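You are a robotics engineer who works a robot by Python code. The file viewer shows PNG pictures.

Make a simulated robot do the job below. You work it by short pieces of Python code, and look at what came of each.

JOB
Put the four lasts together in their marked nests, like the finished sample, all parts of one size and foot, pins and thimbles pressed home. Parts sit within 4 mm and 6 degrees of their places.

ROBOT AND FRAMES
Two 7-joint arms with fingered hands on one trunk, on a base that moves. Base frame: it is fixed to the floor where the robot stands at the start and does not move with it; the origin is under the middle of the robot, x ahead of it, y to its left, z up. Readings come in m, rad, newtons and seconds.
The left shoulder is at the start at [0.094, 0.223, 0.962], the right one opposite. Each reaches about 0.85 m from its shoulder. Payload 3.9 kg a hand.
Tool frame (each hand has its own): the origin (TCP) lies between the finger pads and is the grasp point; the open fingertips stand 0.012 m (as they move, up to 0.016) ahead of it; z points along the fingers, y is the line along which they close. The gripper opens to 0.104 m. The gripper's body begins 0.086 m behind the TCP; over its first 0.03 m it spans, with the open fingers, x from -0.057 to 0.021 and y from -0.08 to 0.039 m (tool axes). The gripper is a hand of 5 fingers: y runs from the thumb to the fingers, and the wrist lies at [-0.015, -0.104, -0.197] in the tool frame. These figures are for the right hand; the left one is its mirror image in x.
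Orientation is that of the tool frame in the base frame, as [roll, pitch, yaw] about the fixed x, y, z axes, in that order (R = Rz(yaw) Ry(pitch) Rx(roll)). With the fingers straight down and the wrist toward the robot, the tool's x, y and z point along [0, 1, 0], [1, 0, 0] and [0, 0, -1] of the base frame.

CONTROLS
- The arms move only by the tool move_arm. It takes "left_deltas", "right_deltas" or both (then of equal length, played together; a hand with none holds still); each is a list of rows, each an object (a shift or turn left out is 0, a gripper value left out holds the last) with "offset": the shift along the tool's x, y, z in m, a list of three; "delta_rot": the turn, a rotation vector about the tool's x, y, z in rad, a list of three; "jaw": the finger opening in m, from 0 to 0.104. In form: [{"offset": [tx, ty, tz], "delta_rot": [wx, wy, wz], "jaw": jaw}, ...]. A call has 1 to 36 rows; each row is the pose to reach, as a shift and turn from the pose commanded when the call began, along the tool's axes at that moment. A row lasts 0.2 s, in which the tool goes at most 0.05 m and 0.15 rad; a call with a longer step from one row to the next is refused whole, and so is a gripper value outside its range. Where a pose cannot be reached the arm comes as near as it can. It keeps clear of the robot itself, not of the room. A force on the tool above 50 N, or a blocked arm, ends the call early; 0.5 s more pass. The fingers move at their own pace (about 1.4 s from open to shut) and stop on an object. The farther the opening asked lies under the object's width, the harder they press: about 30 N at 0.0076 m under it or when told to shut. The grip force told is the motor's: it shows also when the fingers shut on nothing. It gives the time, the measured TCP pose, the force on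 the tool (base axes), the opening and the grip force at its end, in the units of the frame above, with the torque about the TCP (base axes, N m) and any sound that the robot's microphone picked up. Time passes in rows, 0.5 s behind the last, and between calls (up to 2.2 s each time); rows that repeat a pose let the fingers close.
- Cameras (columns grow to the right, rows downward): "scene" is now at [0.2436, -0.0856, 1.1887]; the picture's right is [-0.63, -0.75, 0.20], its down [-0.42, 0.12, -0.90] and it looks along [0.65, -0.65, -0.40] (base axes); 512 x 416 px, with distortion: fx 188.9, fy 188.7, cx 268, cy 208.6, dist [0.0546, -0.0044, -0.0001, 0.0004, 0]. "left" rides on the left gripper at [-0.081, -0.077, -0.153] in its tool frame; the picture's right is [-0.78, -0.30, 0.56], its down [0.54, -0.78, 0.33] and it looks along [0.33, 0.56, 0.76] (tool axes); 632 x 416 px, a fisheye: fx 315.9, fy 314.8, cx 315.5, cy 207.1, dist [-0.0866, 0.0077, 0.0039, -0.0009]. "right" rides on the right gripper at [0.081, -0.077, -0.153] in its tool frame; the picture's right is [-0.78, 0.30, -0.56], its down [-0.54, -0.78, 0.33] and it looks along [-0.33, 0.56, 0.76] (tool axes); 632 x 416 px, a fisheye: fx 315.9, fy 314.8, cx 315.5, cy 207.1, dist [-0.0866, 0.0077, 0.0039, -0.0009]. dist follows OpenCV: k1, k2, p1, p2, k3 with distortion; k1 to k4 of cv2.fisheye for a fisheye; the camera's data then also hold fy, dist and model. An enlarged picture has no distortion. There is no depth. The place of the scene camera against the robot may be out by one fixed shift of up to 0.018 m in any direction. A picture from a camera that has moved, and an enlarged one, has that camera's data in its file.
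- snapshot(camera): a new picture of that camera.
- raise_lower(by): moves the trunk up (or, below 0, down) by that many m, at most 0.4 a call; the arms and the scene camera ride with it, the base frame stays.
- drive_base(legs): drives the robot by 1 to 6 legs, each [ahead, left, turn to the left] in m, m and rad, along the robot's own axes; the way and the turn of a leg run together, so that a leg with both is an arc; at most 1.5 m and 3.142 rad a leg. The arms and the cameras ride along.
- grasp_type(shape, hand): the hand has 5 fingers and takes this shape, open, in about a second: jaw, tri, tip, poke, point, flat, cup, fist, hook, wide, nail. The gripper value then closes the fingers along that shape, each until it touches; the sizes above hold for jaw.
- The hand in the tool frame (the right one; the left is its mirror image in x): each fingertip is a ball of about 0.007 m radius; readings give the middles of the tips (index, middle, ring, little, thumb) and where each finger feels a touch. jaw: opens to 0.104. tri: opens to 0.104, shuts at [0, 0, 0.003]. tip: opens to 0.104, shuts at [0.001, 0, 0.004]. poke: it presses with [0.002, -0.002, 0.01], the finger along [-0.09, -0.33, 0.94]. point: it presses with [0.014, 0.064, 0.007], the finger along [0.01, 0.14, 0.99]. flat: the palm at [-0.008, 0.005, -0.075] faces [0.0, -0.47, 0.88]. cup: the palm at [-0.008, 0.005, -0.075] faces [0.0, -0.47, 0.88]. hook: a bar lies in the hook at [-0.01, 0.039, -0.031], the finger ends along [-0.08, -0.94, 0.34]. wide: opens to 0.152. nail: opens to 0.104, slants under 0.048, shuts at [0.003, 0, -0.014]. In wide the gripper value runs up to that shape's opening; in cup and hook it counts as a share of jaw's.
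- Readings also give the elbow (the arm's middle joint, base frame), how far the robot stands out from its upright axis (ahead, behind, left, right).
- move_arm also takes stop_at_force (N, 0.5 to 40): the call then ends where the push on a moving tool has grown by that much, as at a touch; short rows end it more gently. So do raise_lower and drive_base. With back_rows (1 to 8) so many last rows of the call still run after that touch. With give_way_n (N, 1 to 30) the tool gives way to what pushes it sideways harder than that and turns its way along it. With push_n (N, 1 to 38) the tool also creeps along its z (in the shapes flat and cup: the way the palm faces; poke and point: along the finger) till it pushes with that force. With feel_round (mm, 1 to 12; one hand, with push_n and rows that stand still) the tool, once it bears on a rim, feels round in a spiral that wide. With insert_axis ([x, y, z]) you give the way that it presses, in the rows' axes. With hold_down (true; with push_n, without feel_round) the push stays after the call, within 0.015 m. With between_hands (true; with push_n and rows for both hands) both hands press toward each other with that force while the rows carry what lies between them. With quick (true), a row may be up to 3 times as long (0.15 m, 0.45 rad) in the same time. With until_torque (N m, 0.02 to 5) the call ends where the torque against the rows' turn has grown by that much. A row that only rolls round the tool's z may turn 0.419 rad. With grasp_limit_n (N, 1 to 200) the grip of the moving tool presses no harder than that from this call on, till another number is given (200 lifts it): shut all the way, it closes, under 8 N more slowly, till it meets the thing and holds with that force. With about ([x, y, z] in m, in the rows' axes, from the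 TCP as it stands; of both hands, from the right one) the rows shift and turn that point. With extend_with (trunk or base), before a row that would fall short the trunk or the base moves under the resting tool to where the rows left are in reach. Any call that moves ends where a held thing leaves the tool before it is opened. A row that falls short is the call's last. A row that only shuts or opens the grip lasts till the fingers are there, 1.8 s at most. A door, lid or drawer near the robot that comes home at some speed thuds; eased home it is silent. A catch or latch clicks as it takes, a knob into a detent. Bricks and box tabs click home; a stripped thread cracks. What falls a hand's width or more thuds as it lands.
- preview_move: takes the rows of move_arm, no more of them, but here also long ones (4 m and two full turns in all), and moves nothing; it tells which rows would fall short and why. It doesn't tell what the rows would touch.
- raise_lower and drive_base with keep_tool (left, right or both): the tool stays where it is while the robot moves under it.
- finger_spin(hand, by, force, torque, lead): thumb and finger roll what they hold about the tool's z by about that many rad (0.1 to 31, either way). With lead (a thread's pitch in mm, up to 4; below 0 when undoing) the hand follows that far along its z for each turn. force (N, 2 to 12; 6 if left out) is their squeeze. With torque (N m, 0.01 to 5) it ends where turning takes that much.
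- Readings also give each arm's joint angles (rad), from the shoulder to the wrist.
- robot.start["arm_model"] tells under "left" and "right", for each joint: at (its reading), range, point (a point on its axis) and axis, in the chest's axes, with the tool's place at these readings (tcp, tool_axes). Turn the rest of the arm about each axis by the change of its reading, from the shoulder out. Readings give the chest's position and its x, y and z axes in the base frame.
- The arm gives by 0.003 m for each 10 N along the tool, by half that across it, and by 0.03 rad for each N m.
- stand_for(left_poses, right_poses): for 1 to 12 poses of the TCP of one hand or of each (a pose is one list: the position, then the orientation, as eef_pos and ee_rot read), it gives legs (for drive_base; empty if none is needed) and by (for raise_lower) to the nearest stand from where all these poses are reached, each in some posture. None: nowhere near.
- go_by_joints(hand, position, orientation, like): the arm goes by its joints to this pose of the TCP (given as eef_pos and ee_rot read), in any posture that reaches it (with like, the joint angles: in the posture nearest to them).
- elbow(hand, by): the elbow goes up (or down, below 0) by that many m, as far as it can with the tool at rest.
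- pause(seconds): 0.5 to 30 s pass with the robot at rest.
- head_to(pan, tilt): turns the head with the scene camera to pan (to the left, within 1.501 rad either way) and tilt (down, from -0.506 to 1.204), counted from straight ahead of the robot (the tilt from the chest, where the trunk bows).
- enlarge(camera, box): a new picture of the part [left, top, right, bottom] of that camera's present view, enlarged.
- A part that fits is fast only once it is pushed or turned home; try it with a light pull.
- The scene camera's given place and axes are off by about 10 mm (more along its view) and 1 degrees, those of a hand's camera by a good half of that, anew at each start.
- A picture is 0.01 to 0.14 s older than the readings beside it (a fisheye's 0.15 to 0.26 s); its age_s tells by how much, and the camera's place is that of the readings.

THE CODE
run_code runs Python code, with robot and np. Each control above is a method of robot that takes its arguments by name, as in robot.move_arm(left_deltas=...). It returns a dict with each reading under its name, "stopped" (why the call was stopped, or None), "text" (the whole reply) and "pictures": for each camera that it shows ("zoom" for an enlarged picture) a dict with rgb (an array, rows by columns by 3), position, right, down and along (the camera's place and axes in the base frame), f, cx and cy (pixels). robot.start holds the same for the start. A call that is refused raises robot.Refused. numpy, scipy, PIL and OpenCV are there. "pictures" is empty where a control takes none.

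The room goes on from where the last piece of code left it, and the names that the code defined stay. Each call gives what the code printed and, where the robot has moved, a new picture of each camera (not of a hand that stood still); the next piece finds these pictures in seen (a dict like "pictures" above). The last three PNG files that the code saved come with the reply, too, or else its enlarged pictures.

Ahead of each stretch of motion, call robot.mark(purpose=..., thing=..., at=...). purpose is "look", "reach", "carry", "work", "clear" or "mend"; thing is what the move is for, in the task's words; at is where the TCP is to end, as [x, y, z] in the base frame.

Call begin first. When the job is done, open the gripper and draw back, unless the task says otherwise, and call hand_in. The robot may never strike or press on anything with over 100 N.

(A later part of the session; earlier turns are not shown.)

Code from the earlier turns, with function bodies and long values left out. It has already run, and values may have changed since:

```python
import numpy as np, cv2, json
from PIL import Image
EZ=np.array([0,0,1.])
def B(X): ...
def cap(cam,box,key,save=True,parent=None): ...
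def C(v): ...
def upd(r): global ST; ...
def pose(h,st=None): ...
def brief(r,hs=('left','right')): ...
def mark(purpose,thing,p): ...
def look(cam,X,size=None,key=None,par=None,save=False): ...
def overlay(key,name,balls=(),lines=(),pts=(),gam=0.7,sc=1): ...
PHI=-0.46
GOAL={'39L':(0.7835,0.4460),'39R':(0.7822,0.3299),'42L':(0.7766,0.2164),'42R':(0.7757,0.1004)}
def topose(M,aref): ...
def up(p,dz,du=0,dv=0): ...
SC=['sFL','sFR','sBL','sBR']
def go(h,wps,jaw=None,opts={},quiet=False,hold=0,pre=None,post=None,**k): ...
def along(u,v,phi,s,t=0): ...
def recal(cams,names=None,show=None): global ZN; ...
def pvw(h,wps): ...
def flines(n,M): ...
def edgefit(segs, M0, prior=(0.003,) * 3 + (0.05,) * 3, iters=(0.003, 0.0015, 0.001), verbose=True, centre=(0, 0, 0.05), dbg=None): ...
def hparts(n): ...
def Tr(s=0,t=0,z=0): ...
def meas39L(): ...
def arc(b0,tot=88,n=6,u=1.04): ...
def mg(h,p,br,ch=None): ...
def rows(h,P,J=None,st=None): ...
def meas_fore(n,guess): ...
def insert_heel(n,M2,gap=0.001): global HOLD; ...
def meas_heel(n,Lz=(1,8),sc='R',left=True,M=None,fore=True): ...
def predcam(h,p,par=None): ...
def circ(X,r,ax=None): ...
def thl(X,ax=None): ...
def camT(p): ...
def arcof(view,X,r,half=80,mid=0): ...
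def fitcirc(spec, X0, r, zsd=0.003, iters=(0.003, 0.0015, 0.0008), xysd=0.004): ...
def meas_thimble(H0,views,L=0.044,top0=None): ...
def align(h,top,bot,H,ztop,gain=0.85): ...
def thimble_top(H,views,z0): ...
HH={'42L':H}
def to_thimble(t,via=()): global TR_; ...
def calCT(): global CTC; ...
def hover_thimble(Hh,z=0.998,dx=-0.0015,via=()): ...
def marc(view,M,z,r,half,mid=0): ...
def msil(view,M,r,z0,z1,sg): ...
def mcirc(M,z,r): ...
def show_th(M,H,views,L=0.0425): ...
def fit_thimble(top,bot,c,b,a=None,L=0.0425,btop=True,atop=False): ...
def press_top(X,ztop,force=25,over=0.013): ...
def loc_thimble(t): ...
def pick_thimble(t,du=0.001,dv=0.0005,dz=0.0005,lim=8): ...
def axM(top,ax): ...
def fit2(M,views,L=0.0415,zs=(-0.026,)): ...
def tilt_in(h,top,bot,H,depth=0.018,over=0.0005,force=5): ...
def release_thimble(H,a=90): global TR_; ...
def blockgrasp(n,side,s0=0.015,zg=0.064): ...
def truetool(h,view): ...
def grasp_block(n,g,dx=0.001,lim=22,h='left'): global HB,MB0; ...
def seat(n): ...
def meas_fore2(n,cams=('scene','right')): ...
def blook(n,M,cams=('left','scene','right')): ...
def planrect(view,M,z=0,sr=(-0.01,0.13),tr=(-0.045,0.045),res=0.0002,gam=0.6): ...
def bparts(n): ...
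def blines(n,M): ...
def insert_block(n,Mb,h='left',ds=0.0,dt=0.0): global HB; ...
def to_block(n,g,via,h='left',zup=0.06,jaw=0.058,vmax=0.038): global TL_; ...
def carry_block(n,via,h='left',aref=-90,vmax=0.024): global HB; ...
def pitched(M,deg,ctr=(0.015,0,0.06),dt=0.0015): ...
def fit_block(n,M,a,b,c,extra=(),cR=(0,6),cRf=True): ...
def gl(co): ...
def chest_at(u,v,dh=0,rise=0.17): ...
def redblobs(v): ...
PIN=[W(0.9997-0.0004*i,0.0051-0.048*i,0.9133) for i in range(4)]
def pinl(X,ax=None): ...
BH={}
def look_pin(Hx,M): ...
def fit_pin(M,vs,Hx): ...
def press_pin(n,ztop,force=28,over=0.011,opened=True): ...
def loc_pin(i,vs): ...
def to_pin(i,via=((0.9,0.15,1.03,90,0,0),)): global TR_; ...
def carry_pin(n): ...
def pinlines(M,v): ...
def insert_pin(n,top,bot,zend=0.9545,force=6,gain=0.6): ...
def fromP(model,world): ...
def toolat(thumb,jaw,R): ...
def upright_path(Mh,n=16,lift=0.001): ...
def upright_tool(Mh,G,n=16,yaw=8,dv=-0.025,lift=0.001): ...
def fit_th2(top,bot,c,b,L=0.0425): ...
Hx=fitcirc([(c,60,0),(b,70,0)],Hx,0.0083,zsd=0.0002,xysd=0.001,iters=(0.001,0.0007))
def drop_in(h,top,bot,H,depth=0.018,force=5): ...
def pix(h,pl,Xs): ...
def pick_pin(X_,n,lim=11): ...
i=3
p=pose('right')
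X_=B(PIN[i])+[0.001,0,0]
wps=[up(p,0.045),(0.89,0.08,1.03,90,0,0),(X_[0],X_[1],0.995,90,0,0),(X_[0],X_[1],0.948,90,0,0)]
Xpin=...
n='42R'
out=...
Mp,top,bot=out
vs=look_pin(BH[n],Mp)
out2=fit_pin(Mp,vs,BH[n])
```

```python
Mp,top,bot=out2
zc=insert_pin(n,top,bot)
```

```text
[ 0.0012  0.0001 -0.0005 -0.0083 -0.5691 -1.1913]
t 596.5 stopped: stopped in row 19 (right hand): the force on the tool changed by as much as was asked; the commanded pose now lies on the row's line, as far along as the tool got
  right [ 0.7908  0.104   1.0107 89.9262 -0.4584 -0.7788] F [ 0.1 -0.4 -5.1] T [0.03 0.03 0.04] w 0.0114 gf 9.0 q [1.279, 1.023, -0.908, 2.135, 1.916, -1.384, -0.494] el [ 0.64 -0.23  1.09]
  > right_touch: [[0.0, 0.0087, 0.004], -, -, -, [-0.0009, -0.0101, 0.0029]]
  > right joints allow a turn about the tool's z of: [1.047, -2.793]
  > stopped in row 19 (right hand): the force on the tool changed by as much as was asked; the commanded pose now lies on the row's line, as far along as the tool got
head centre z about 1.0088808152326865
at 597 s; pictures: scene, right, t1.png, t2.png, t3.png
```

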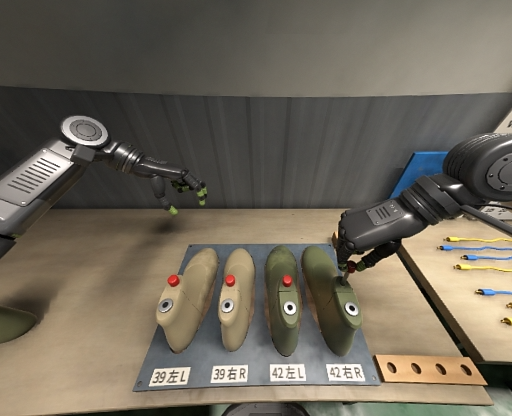

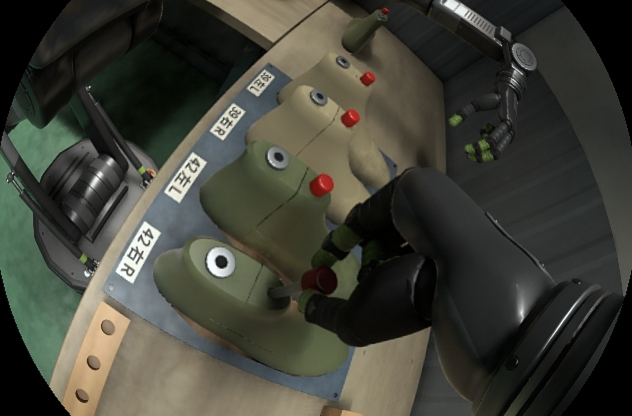

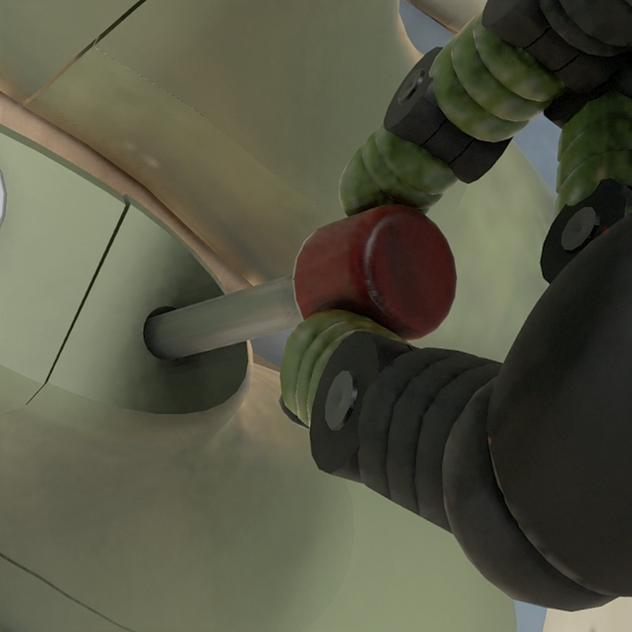

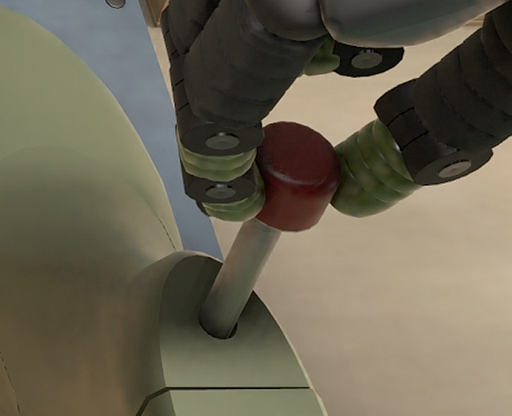

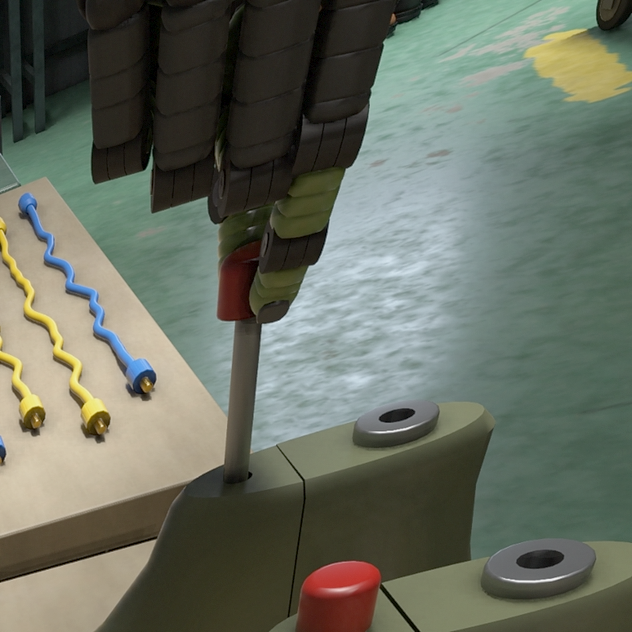

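```python
recal(['right'],names=SC)
r=press_pin(n,zc+0.009,opened=False,force=24)
```

```text
GOAL {'39L': array([0.7829, 0.447 ]), '39R': array([0.7815, 0.3311]), '42L': array([0.7757, 0.2178]), '42R': array([0.7747, 0.102 ])} PHI -0.52 dz 0.0016 scale 0.9980746106628025
20 obs; shots [array([ 0.7, -0.5,  0.4, -2.3, -0.1, -0.1])]
None [[ 0.0021  0.0042  0.0042]
 [ 0.0001 -0.0078  0.0035]]
t 604.3 stopped: None
  right [ 0.7881  0.1056  0.9707 89.8689 -0.6875 -1.1226] F [-2.5 -2.1 15.8] T [ 0.04  0.01 -0.01] w 0.0 gf 7.9 q [1.169, 1.047, -0.929, 2.162, 1.84, -1.309, -0.548] el [ 0.64 -0.24  1.07]
  > right_touch: [[-0.0012, 0.0039, 0.009], -, -, -, [-0.0017, -0.0084, 0.0096]]
  > right joints allow a turn about the tool's z of: [0.873, -2.967]
  > heard: snap
went 0.06270000000000009 of 0.060480815232686225
at 604 s; pictures: scene, right, t1.png, t2.png, t3.png
```

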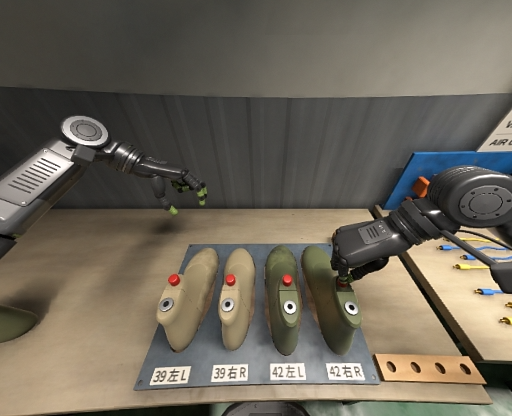

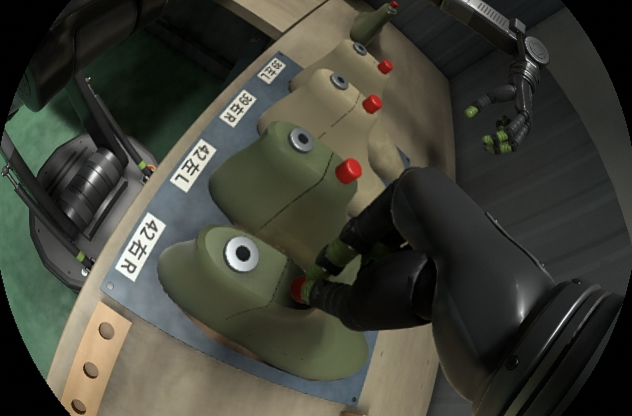

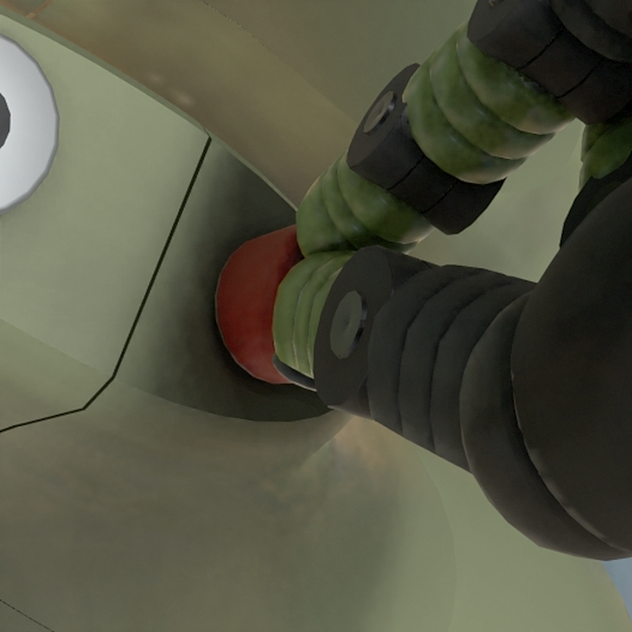

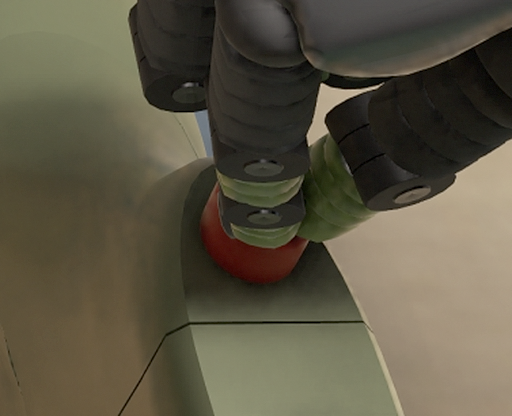

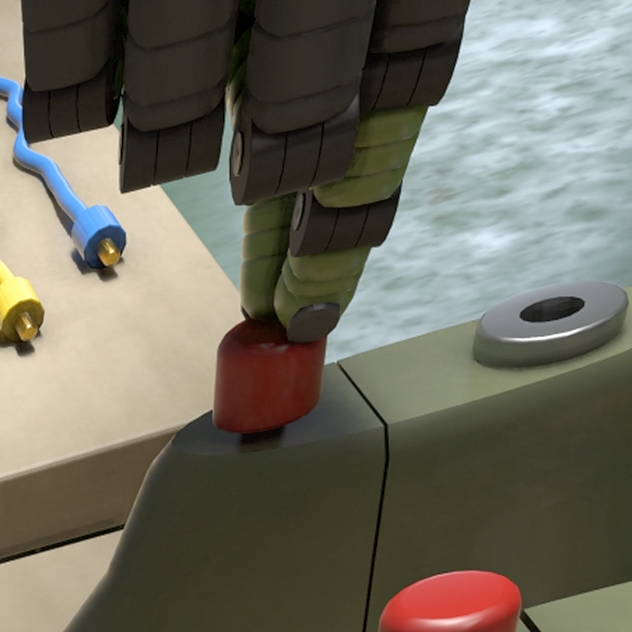

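```python
recal(['right','left','scene'],names=SC)
ims=[];VP={}
for n in('39L','39R','42L','42R'):
    H=BH[n];k=look('left',H+0.006*EZ,size=40 if n[:2]=='42' else 50);VP[n]=k
    ims.append(cv2.resize((255*(C(k)['rgb']/255.)**0.6).astype(np.uint8),(500,500),interpolation=cv2.INTER_AREA))
Image.fromarray(np.vstack([np.hstack(ims[:2]),np.hstack(ims[2:])])).save('t1.png')
```

```text
GOAL {'39L': array([0.7829, 0.447 ]), '39R': array([0.7815, 0.3311]), '42L': array([0.7757, 0.2178]), '42R': array([0.7747, 0.102 ])} PHI -0.53 dz 0.0016 scale 0.9980981294866271
28 obs; shots [array([0.2, 0.1, 1.4, 0.3, 0.2, 0.7]), array([ 0. ,  0.9, -0.5,  0.9, -0.3, -0.2]), array([-0. ,  0. ,  0.1,  0.1, -0. ,  0. ])]
at 604 s; pictures: t1.png
```

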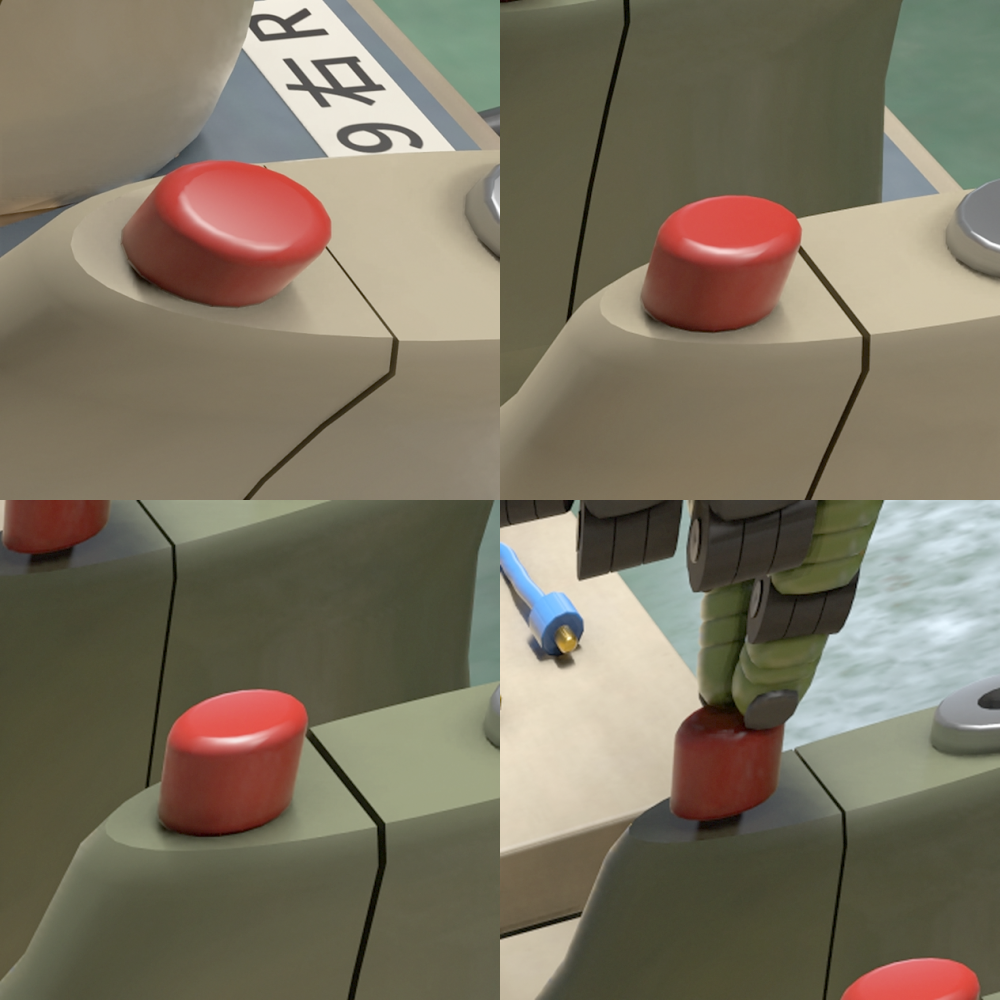

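```python
PH={};ims=[]
for n in('39L','39R','42L','42R'):
    H=BH[n];Mp=np.eye(4);Mp[:3,3]=H+0.0092*EZ
    vs=[VP[n],look('scene',H+0.008*EZ,size=30),look('right',H+0.008*EZ,size=70 if n=='42R' else 45)];vs=[v for v in vs if v];segs=[]
    for v in vs:segs+=[(v,msil(v,Mp,0.0092,-0.008,0.003,s)) for s in(1,-1)]+[(v,marc(v,Mp,-0.0085,0.0092,70))]
    Mp=edgefit(segs,Mp,prior=(0.002,0.002,0.003,1e-4,1e-4,1e-4),iters=(0.002,0.001,0.0007),centre=(0,0,0),verbose=True);PH[n]=Mp[:3,3]
    print(n,B(Mp[:3,3]),B(H))
    row=[]
    for v in vs:
        overlay(v,'tmp.png',lines=[mcirc(Mp,-0.0085,0.0092),mcirc(Mp,0.006,0.0092)],gam=0.6);row.append(cv2.resize(np.array(Image.open('tmp.png')),(330,300),interpolation=cv2.INTER_AREA))
    ims.append(np.hstack(row+[np.zeros((300,330,3),np.uint8)]*(3-len(row))))
Image.fromarray(np.vstack(ims)).save('t1.png')
```

```text
fit [ 0.8001  0.4459  0.9526 47.      0.      0.    ] sd [0.0001 0.0001 0.0001 0.0001 0.0001 0.0001]
   res [('v1661', 7, -0.37), ('v1661', 7, 0.04), ('v1661', 14, 0.08), ('v1665', 7, -0.18), ('v1665', 7, 0.2), ('v1665', 14, -0.07), ('v1666', 7, -0.17), ('v1666', 7, 0.0), ('v1666', 14, 0.05)]
39L [0.8001 0.4459 0.9526] [0.7997 0.4448 0.9433]
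fit [ 0.7963  0.3326  0.9526 47.     -0.      0.    ] sd [0.0001 0.0001 0.0001 0.0001 0.0001 0.0001]
   res [('v1662', 7, -0.26), ('v1662', 7, 0.1), ('v1662', 14, 0.02), ('v1667', 7, -0.09), ('v1667', 7, 0.04), ('v1667', 14, -0.02), ('v1668', 7, -0.15), ('v1668', 7, 0.07), ('v1668', 14, 0.03)]
39R [0.7963 0.3326 0.9526] [0.7956 0.3316 0.9434]
fit [ 0.7929  0.2169  0.9524 47.     -0.      0.    ] sd [0.0001 0.0001 0.0001 0.0001 0.0001 0.0001]
   res [('v1663', 7, -0.21), ('v1663', 7, 0.04), ('v1663', 14, -0.0), ('v1669', 7, -0.15), ('v1669', 7, 0.21), ('v1669', 14, 0.03), ('v1670', 7, -0.16), ('v1670', 7, -0.04), ('v1670', 14, 0.12)]
42L [0.7929 0.2169 0.9524] [0.7927 0.2162 0.9437]
fit [ 0.79    0.1028  0.9544 47.      0.     -0.    ] sd [0.0001 0.0001 0.0002 0.0001 0.0001 0.0001]
   res [('v1664', 7, 0.08), ('v1664', 7, 0.34), ('v1664', 14, 0.14), ('v1671', 7, -0.15), ('v1671', 7, 0.48), ('v1671', 14, -0.57), ('v1672', 6, -0.07), ('v1672', 7, 0.11), ('v1672', 14, -0.06)]
42R [0.79   0.1028 0.9544] [0.7899 0.1028 0.9436]
at 604 s; pictures: tmp.png, t1.png
```

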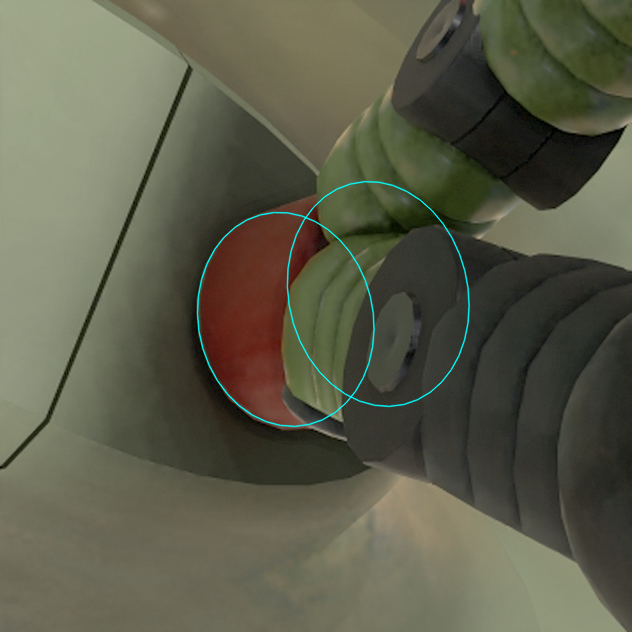

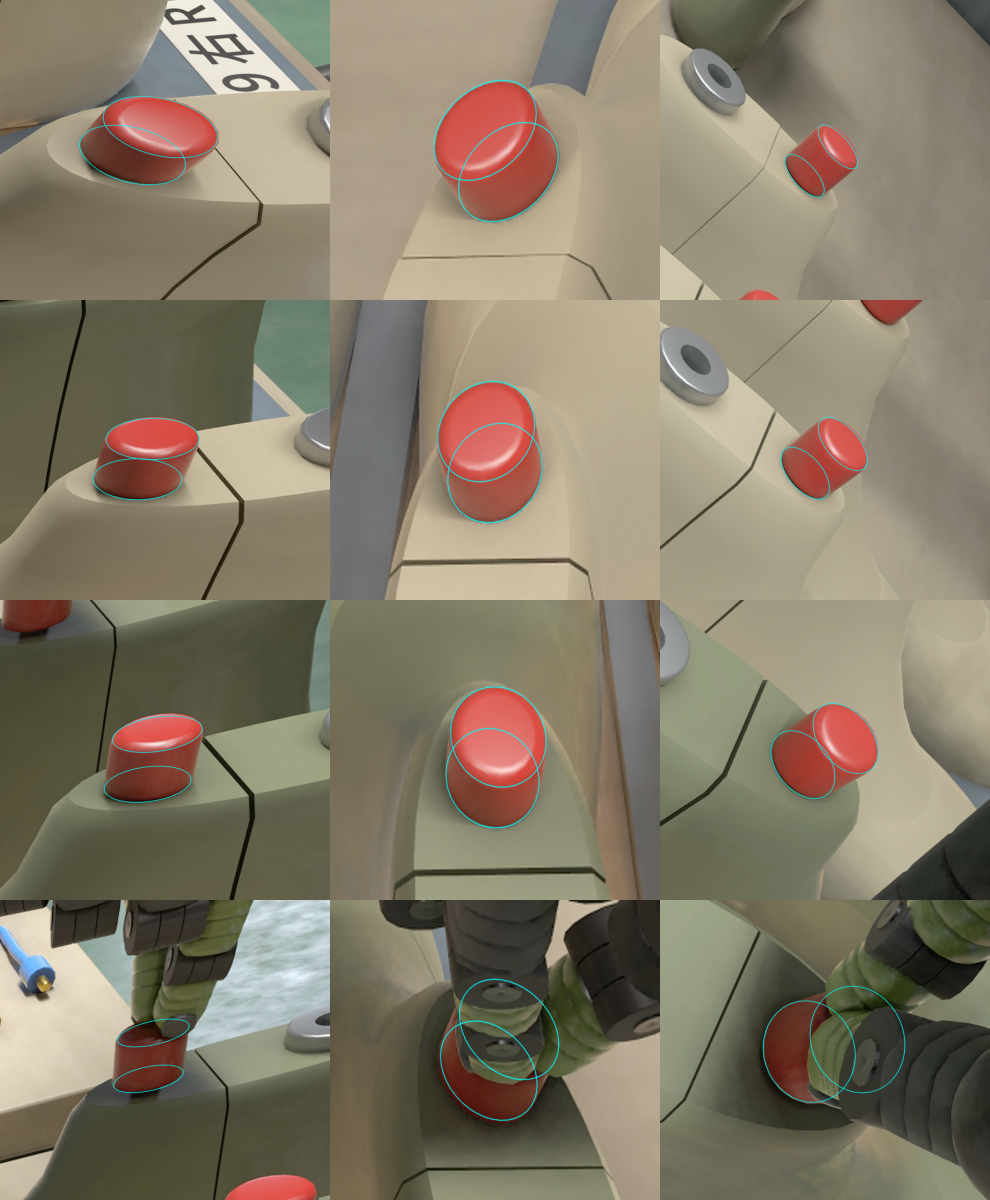

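```python
n='42R';p=pose('right');mark('work','pin into last 42R',up(p,-0.002))
r=upd(robot.move_arm(right_deltas=rows('right',[up(p,-0.001*k) for k in(1,2,3,4,5,6)]),stop_at_force=14));brief(r,('right',))
def headfit(n,cams=('left','scene','right'),names=('t1.png','t2.png','t3.png')):
    H=BH[n];Mp=np.eye(4);Mp[:3,3]=H+0.0095*EZ
    vs=[look(c_,H+0.007*EZ,size={'left':36,'scene':30,'right':70}[c_]) for c_ in cams];vs=[v for v in vs if v];segs=[]
    for v in vs:segs+=[(v,msil(v,Mp,0.0092,-0.008,0.003,s)) for s in(1,-1)]+[(v,marc(v,Mp,-0.0085,0.0092,70))]
    Mp=edgefit(segs,Mp,prior=(0.002,0.002,0.003,1e-4,1e-4,1e-4),iters=(0.002,0.001,0.0007),centre=(0,0,0),verbose=True)
    for v,f in zip(vs,names):overlay(v,f,lines=[mcirc(Mp,-0.0085,0.0092)],gam=0.6)
    return Mp[:3,3]
recal(['right','left','scene'],names=SC);print(B(headfit(n)))
```

```text
t 605.7 stopped: None
  right [ 0.7883  0.1059  0.9705 89.7543 -0.974  -1.1226] F [-4.2 -1.6 28.1] T [-0.05 -0.04 -0.03] w 0.0 gf 8.3 q [1.166, 1.047, -0.929, 2.161, 1.834, -1.306, -0.55] el [ 0.63 -0.24  1.07]
  > right_touch: [[-0.0007, 0.0033, 0.009], -, -, -, [-0.0027, -0.0086, 0.0093]]
  > right joints allow a turn about the tool's z of: [0.873, -2.967]
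GOAL {'39L': array([0.7829, 0.447 ]), '39R': array([0.7815, 0.3311]), '42L': array([0.7757, 0.2178]), '42R': array([0.7747, 0.102 ])} PHI -0.53 dz 0.0016 scale 0.9981141712122359
28 obs; shots [array([ 0.3, -0.6,  0.8, -0.2, -1.5,  0.5]), array([-0.2,  0.1, -0.4,  0.2,  0.2, -0.3]), array([ 0. , -0.1,  0. ,  0.1, -0. , -0. ])]
fit [ 0.7903  0.1031  0.9523 47.     -0.      0.    ] sd [0.0001 0.0001 0.0002 0.0001 0.0001 0.0001]
   res [('v1691', 7, -0.11), ('v1691', 7, 0.07), ('v1691', 14, -0.12), ('v1692', 7, -0.46), ('v1692', 7, 0.17), ('v1692', 14, 0.17), ('v1693', 6, -0.1), ('v1693', 7, 0.14), ('v1693', 14, 0.09)]
[0.7903 0.1031 0.9523]
at 606 s; pictures: scene, t1.png, t2.png, t3.png
```

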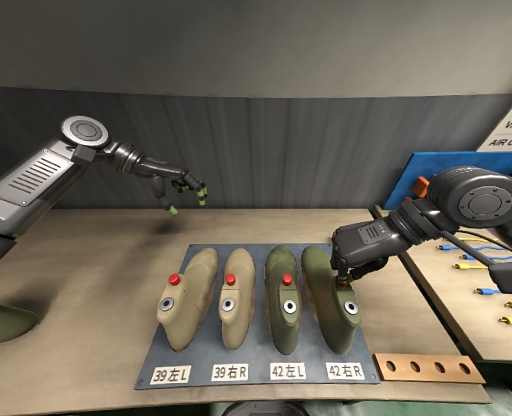

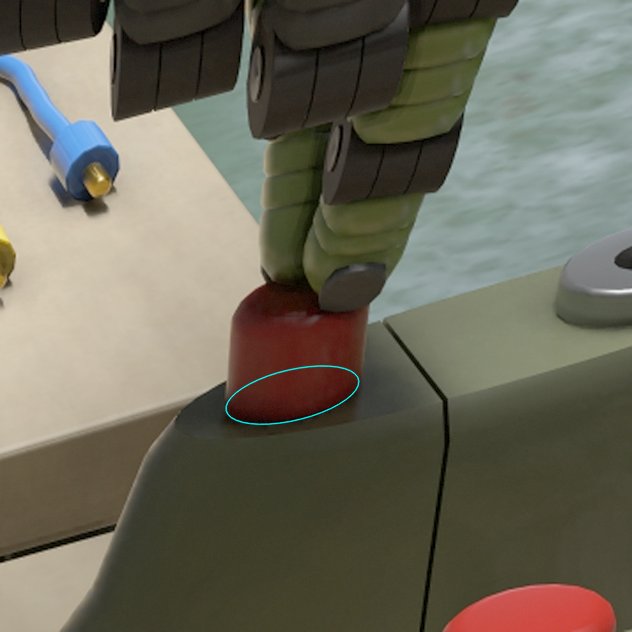

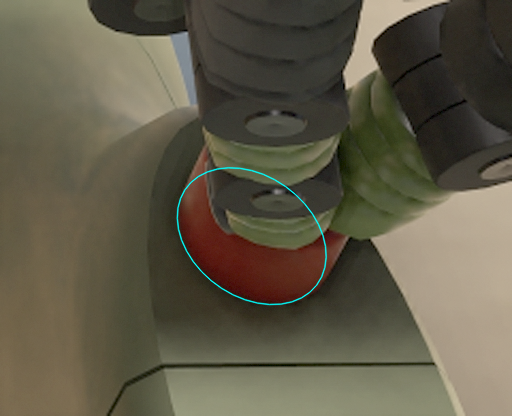

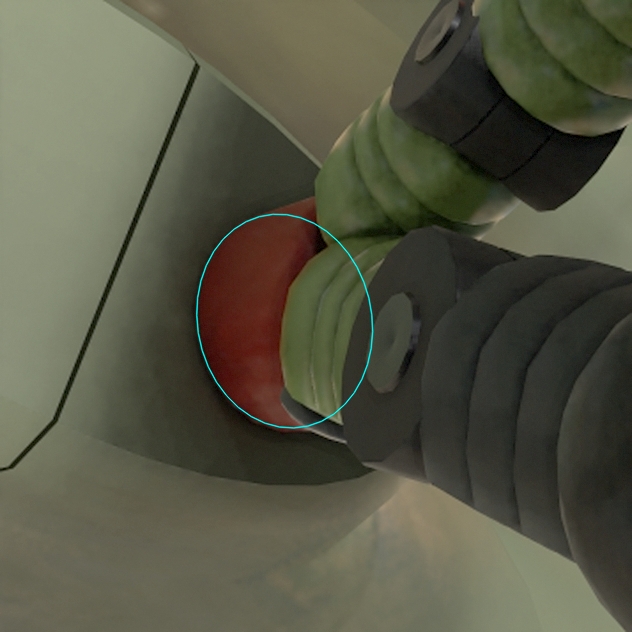

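```python
print({k:B(v).round(4) for k,v in HH.items()})
ims=[];TH={}
for n in('39L','39R','42L','42R'):
    H=HH[n].copy() if n in HH else Hx.copy();H[2]=0.949
    vs=[look('left',H,size=44 if n[:2]=='39' else 34),look('scene',H,size=32),look('right',H,size={'39L':40,'39R':45,'42L':55,'42R':80}[n])];vs=[v for v in vs if v]
    top=fitcirc([(v,179,0) for v in vs],H,0.0047,zsd=0.004,xysd=0.003,iters=(0.002,0.001,0.0007));TH[n]=top;print(n,B(top))
    row=[]
    for v in vs:
        overlay(v,'tmp.png',lines=[circ(top,0.0047),circ(top-0.0053*EZ,0.012)],gam=0.6);row.append(cv2.resize(np.array(Image.open('tmp.png')),(330,300),interpolation=cv2.INTER_AREA))
    ims.append(np.hstack(row+[np.zeros((300,330,3),np.uint8)]*(3-len(row))))
Image.fromarray(np.vstack(ims)).save('t1.png')
```

```text
{'42L': array([0.7437, 0.2171, 0.944 ]), '39R': array([0.7503, 0.3328, 0.9444]), '39L': array([0.7557, 0.4455, 0.9438]), '42R': array([0.7417, 0.1027, 0.9436])}
39L [0.7552 0.4455 0.9494]
39R [0.7504 0.3325 0.9494]
42L [0.7439 0.2167 0.9492]
42R [0.7416 0.1028 0.9489]
at 606 s; pictures: tmp.png, t1.png
```

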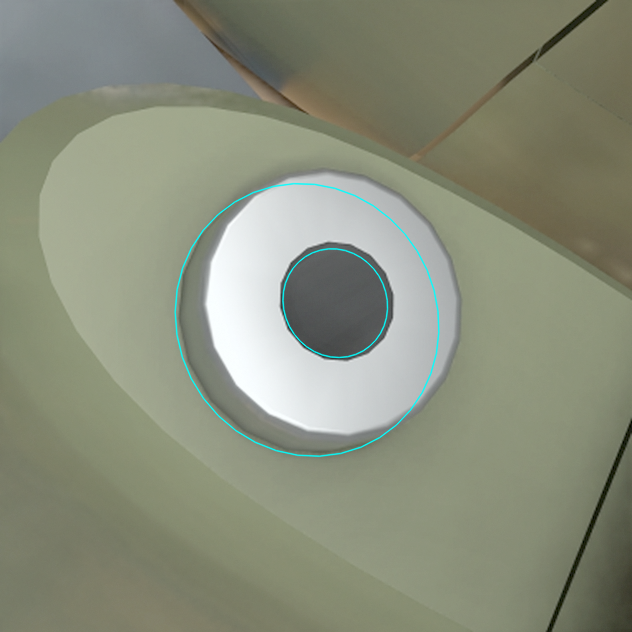

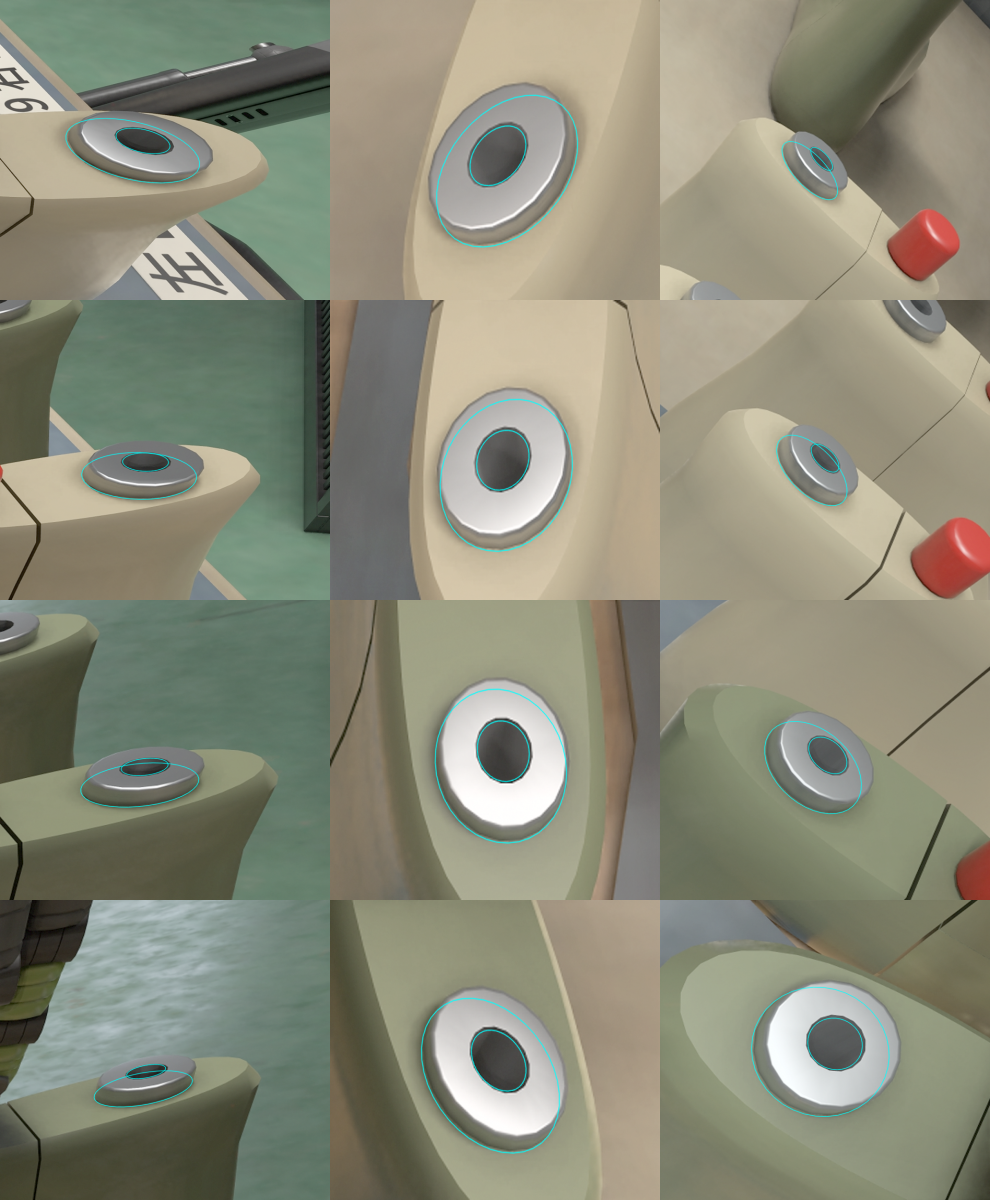

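```python
p=pose('right');RE=(0.80,-0.09,1.06,80,0,0);mark('clear','pin of last 42R',RE)
wps=[up(p,0.06),RE]
if pvw('right',wps):
    r=go('right',wps,jaw=0.06,jaw_span=(0.35,1.0),vmax=0.028,rad=0.025,ramp=3,hold=1,opts={'grasp_limit_n':200})
    recal(['right','left','scene'],names=SC);print(B(headfit('42R')))
```

```text
every row is in reach
t 609.9 stopped: None
  right [ 0.8023 -0.0916  1.0478 80.4151  0.3438 -0.1485] F [ 0.3 -1.   0.5] T [ 0.03 -0.01 -0.03] w 0.0598 gf 0.1 q [1.192, 1.405, -0.744, 1.824, 2.142, -1.592, -0.902] el [ 0.53 -0.28  1.13]
  > right joints allow a turn about the tool's z of: [2.094, -2.269]
  err [ 0.0023 -0.0016 -0.0122  0.4151  0.3438 -0.1485] 14 rows
GOAL {'39L': array([0.7829, 0.447 ]), '39R': array([0.7815, 0.3311]), '42L': array([0.7757, 0.2178]), '42R': array([0.7747, 0.102 ])} PHI -0.53 dz 0.0016 scale 0.9980872019582591
28 obs; shots [array([-0. , -1. , -0.3, -1.3, -1.4, -0.2]), array([ 0. ,  0.4,  0.5,  1.2,  0.7, -1.3]), array([-0. ,  0. ,  0.1,  0.1, -0.1,  0. ])]
fit [ 0.7903  0.1028  0.9524 47.      0.      0.    ] sd [0.0001 0.0001 0.0001 0.0001 0.0001 0.0001]
   res [('v1724', 7, -0.12), ('v1724', 7, 0.13), ('v1724', 14, -0.07), ('v1725', 7, -0.17), ('v1725', 7, 0.22), ('v1725', 14, 0.05), ('v1726', 7, -0.12), ('v1726', 7, 0.04), ('v1726', 14, 0.08)]
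[0.7903 0.1028 0.9524]
at 610 s; pictures: scene, right, t1.png, t2.png, t3.png
```

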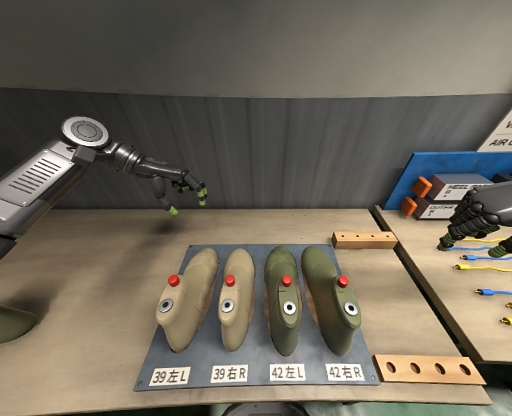

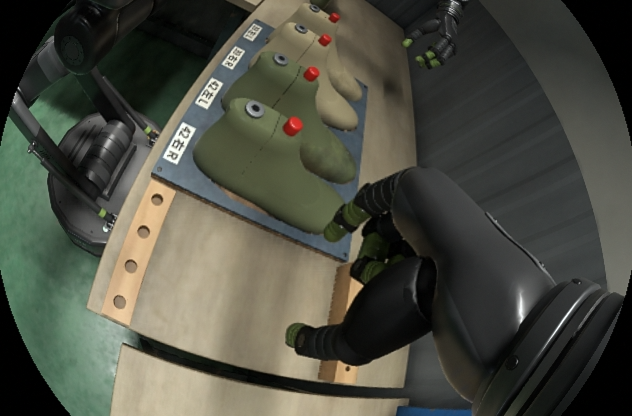

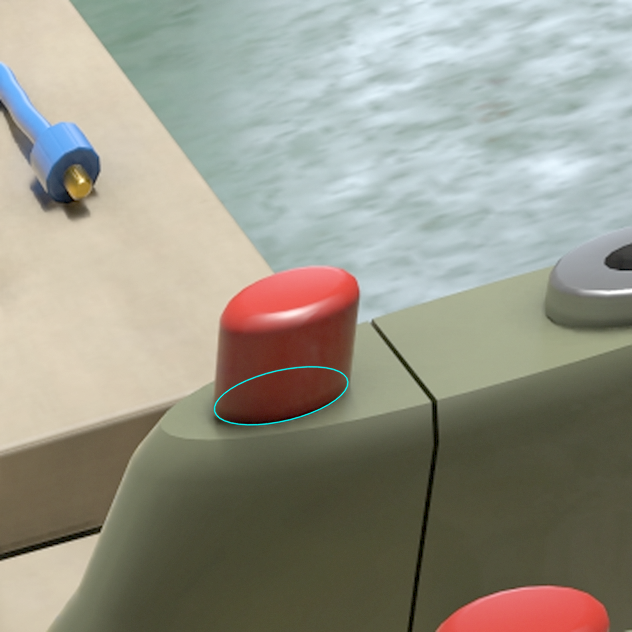

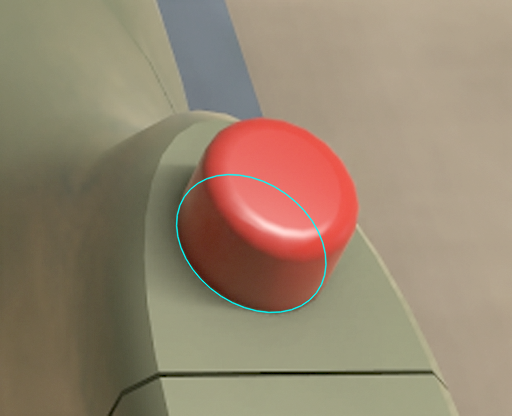

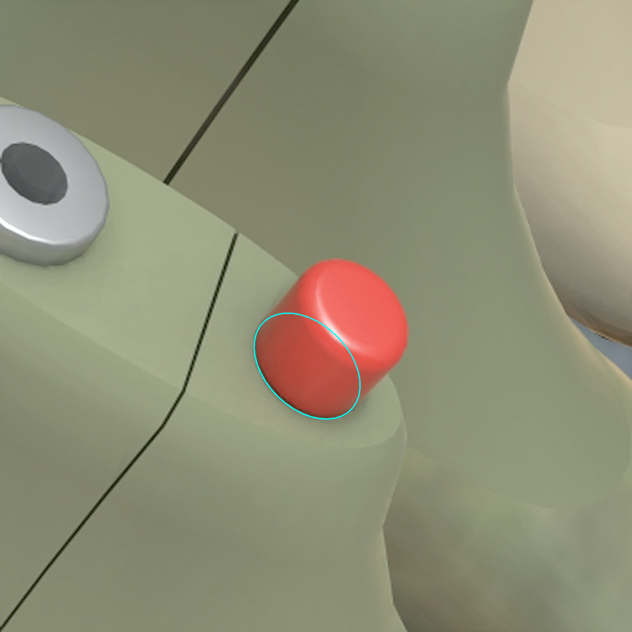

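```python
for n in('39L','39R','42L','42R'):
    k=1.0 if n[:2]=='42' else 39/42;ts=0.0007*(1 if n[2]=='R' else -1)
    pn=B(headfit(n,names=()));H=TH[n]
    vs=[v for v in[look('left',H,size=40),look('scene',H,size=32),look('right',H,size=45)] if v]
    tt=B(fitcirc([(v,179,0) for v in vs],H,0.0047,zsd=0.004,xysd=0.003,iters=(0.002,0.001,0.0007)))
    g=GOAL[n];p0=along(g[0],g[1],PHI,0.0163*k,ts);t0=along(g[0],g[1],PHI,-0.032*k,ts)
    print(n,'pin off mm',((pn[:2]-p0)*1000).round(1),'z',pn[2].round(4),'thimble off mm',((tt[:2]-t0)*1000).round(1),'z',tt[2].round(4),'yaw off',round(np.degrees(np.arctan2(pn[1]-tt[1],pn[0]-tt[0]))-PHI,1))
cap('scene',[125,215,395,400],'fin1',save=False);overlay('fin1','t1.png',gam=0.8)
cap('left',[360,40,632,400],'fin2',save=False);overlay('fin2','t2.png',gam=0.8)
cap('right',[150,0,400,260],'fin3',save=False);overlay('fin3','t3.png',gam=0.8)
```

```text
fit [ 0.8002  0.4461  0.9525 47.     -0.      0.    ] sd [0.0001 0.0001 0.0001 0.0001 0.0001 0.0001]
   res [('v1727', 7, -0.35), ('v1727', 7, 0.18), ('v1727', 14, -0.14), ('v1728', 7, -0.24), ('v1728', 7, 0.14), ('v1728', 14, -0.08), ('v1729', 7, 0.03), ('v1729', 7, 0.05), ('v1729', 14, 0.13)]
39L pin off mm [ 2.1 -0.1] z 0.9525 thimble off mm [ 2.3 -0.7] z 0.9492 yaw off 0.9
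fit [ 0.7964  0.3328  0.9524 47.     -0.      0.    ] sd [0.0001 0.0001 0.0001 0.0001 0.0001 0.0001]
   res [('v1733', 7, -0.34), ('v1733', 7, 0.07), ('v1733', 14, -0.09), ('v1734', 7, -0.15), ('v1734', 7, -0.01), ('v1734', 14, -0.13), ('v1735', 7, -0.14), ('v1735', 7, 0.11), ('v1735', 14, 0.11)]
39R pin off mm [-0.2  1.1] z 0.9524 thimble off mm [-1.2  0.7] z 0.9492 yaw off 0.6
fit [ 0.7929  0.217   0.9525 47.      0.      0.    ] sd [0.0001 0.0001 0.0001 0.0001 0.0001 0.0001]
   res [('v1739', 7, -0.12), ('v1739', 7, 0.13), ('v1739', 14, -0.1), ('v1740', 7, -0.21), ('v1740', 7, 0.15), ('v1740', 14, -0.02), ('v1741', 7, -0.13), ('v1741', 7, 0.07), ('v1741', 14, 0.15)]
42L pin off mm [0.9 0. ] z 0.9525 thimble off mm [ 0.2 -0.7] z 0.9491 yaw off 0.8
fit [ 0.7903  0.1028  0.9524 47.      0.      0.    ] sd [0.0001 0.0001 0.0001 0.0001 0.0001 0.0001]
   res [('v1745', 7, -0.12), ('v1745', 7, 0.13), ('v1745', 14, -0.07), ('v1746', 7, -0.17), ('v1746', 7, 0.22), ('v1746', 14, 0.05), ('v1747', 7, -0.04), ('v1747', 7, 0.04), ('v1747', 14, 0.08)]
42R pin off mm [-0.8  0.2] z 0.9524 thimble off mm [-1.1 -0.2] z 0.9492 yaw off 0.4
at 610 s; pictures: t1.png, t2.png, t3.png
```

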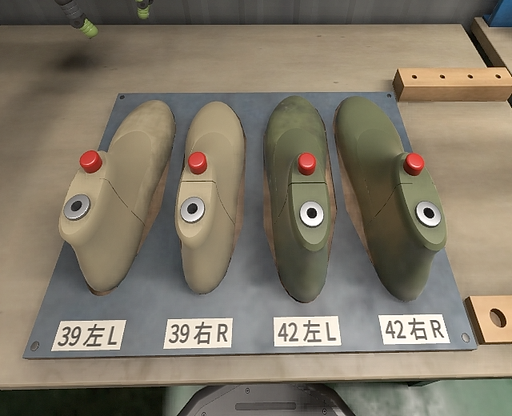

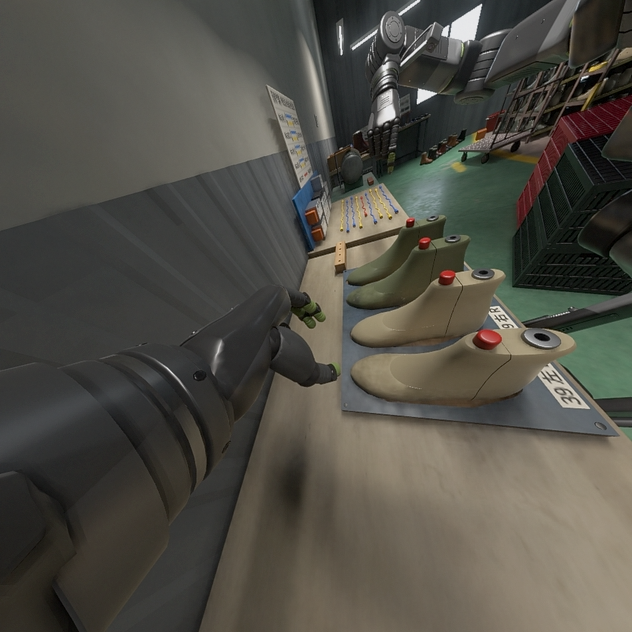

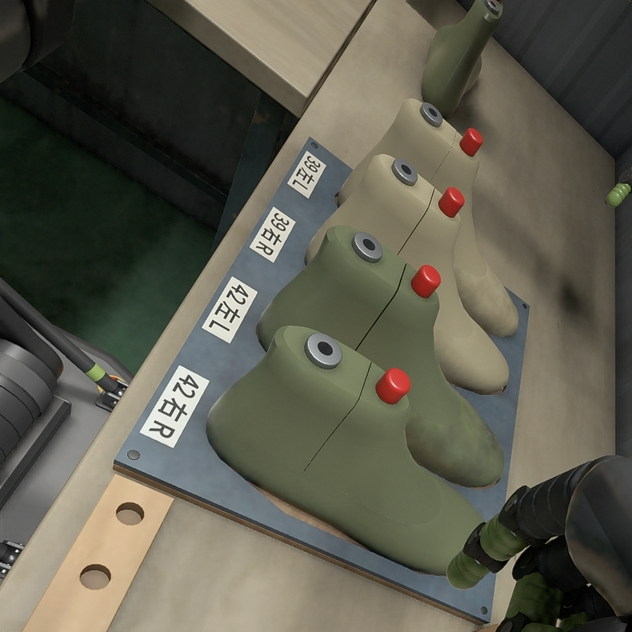

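Request:
hand_in()

```text
Handed in.
```

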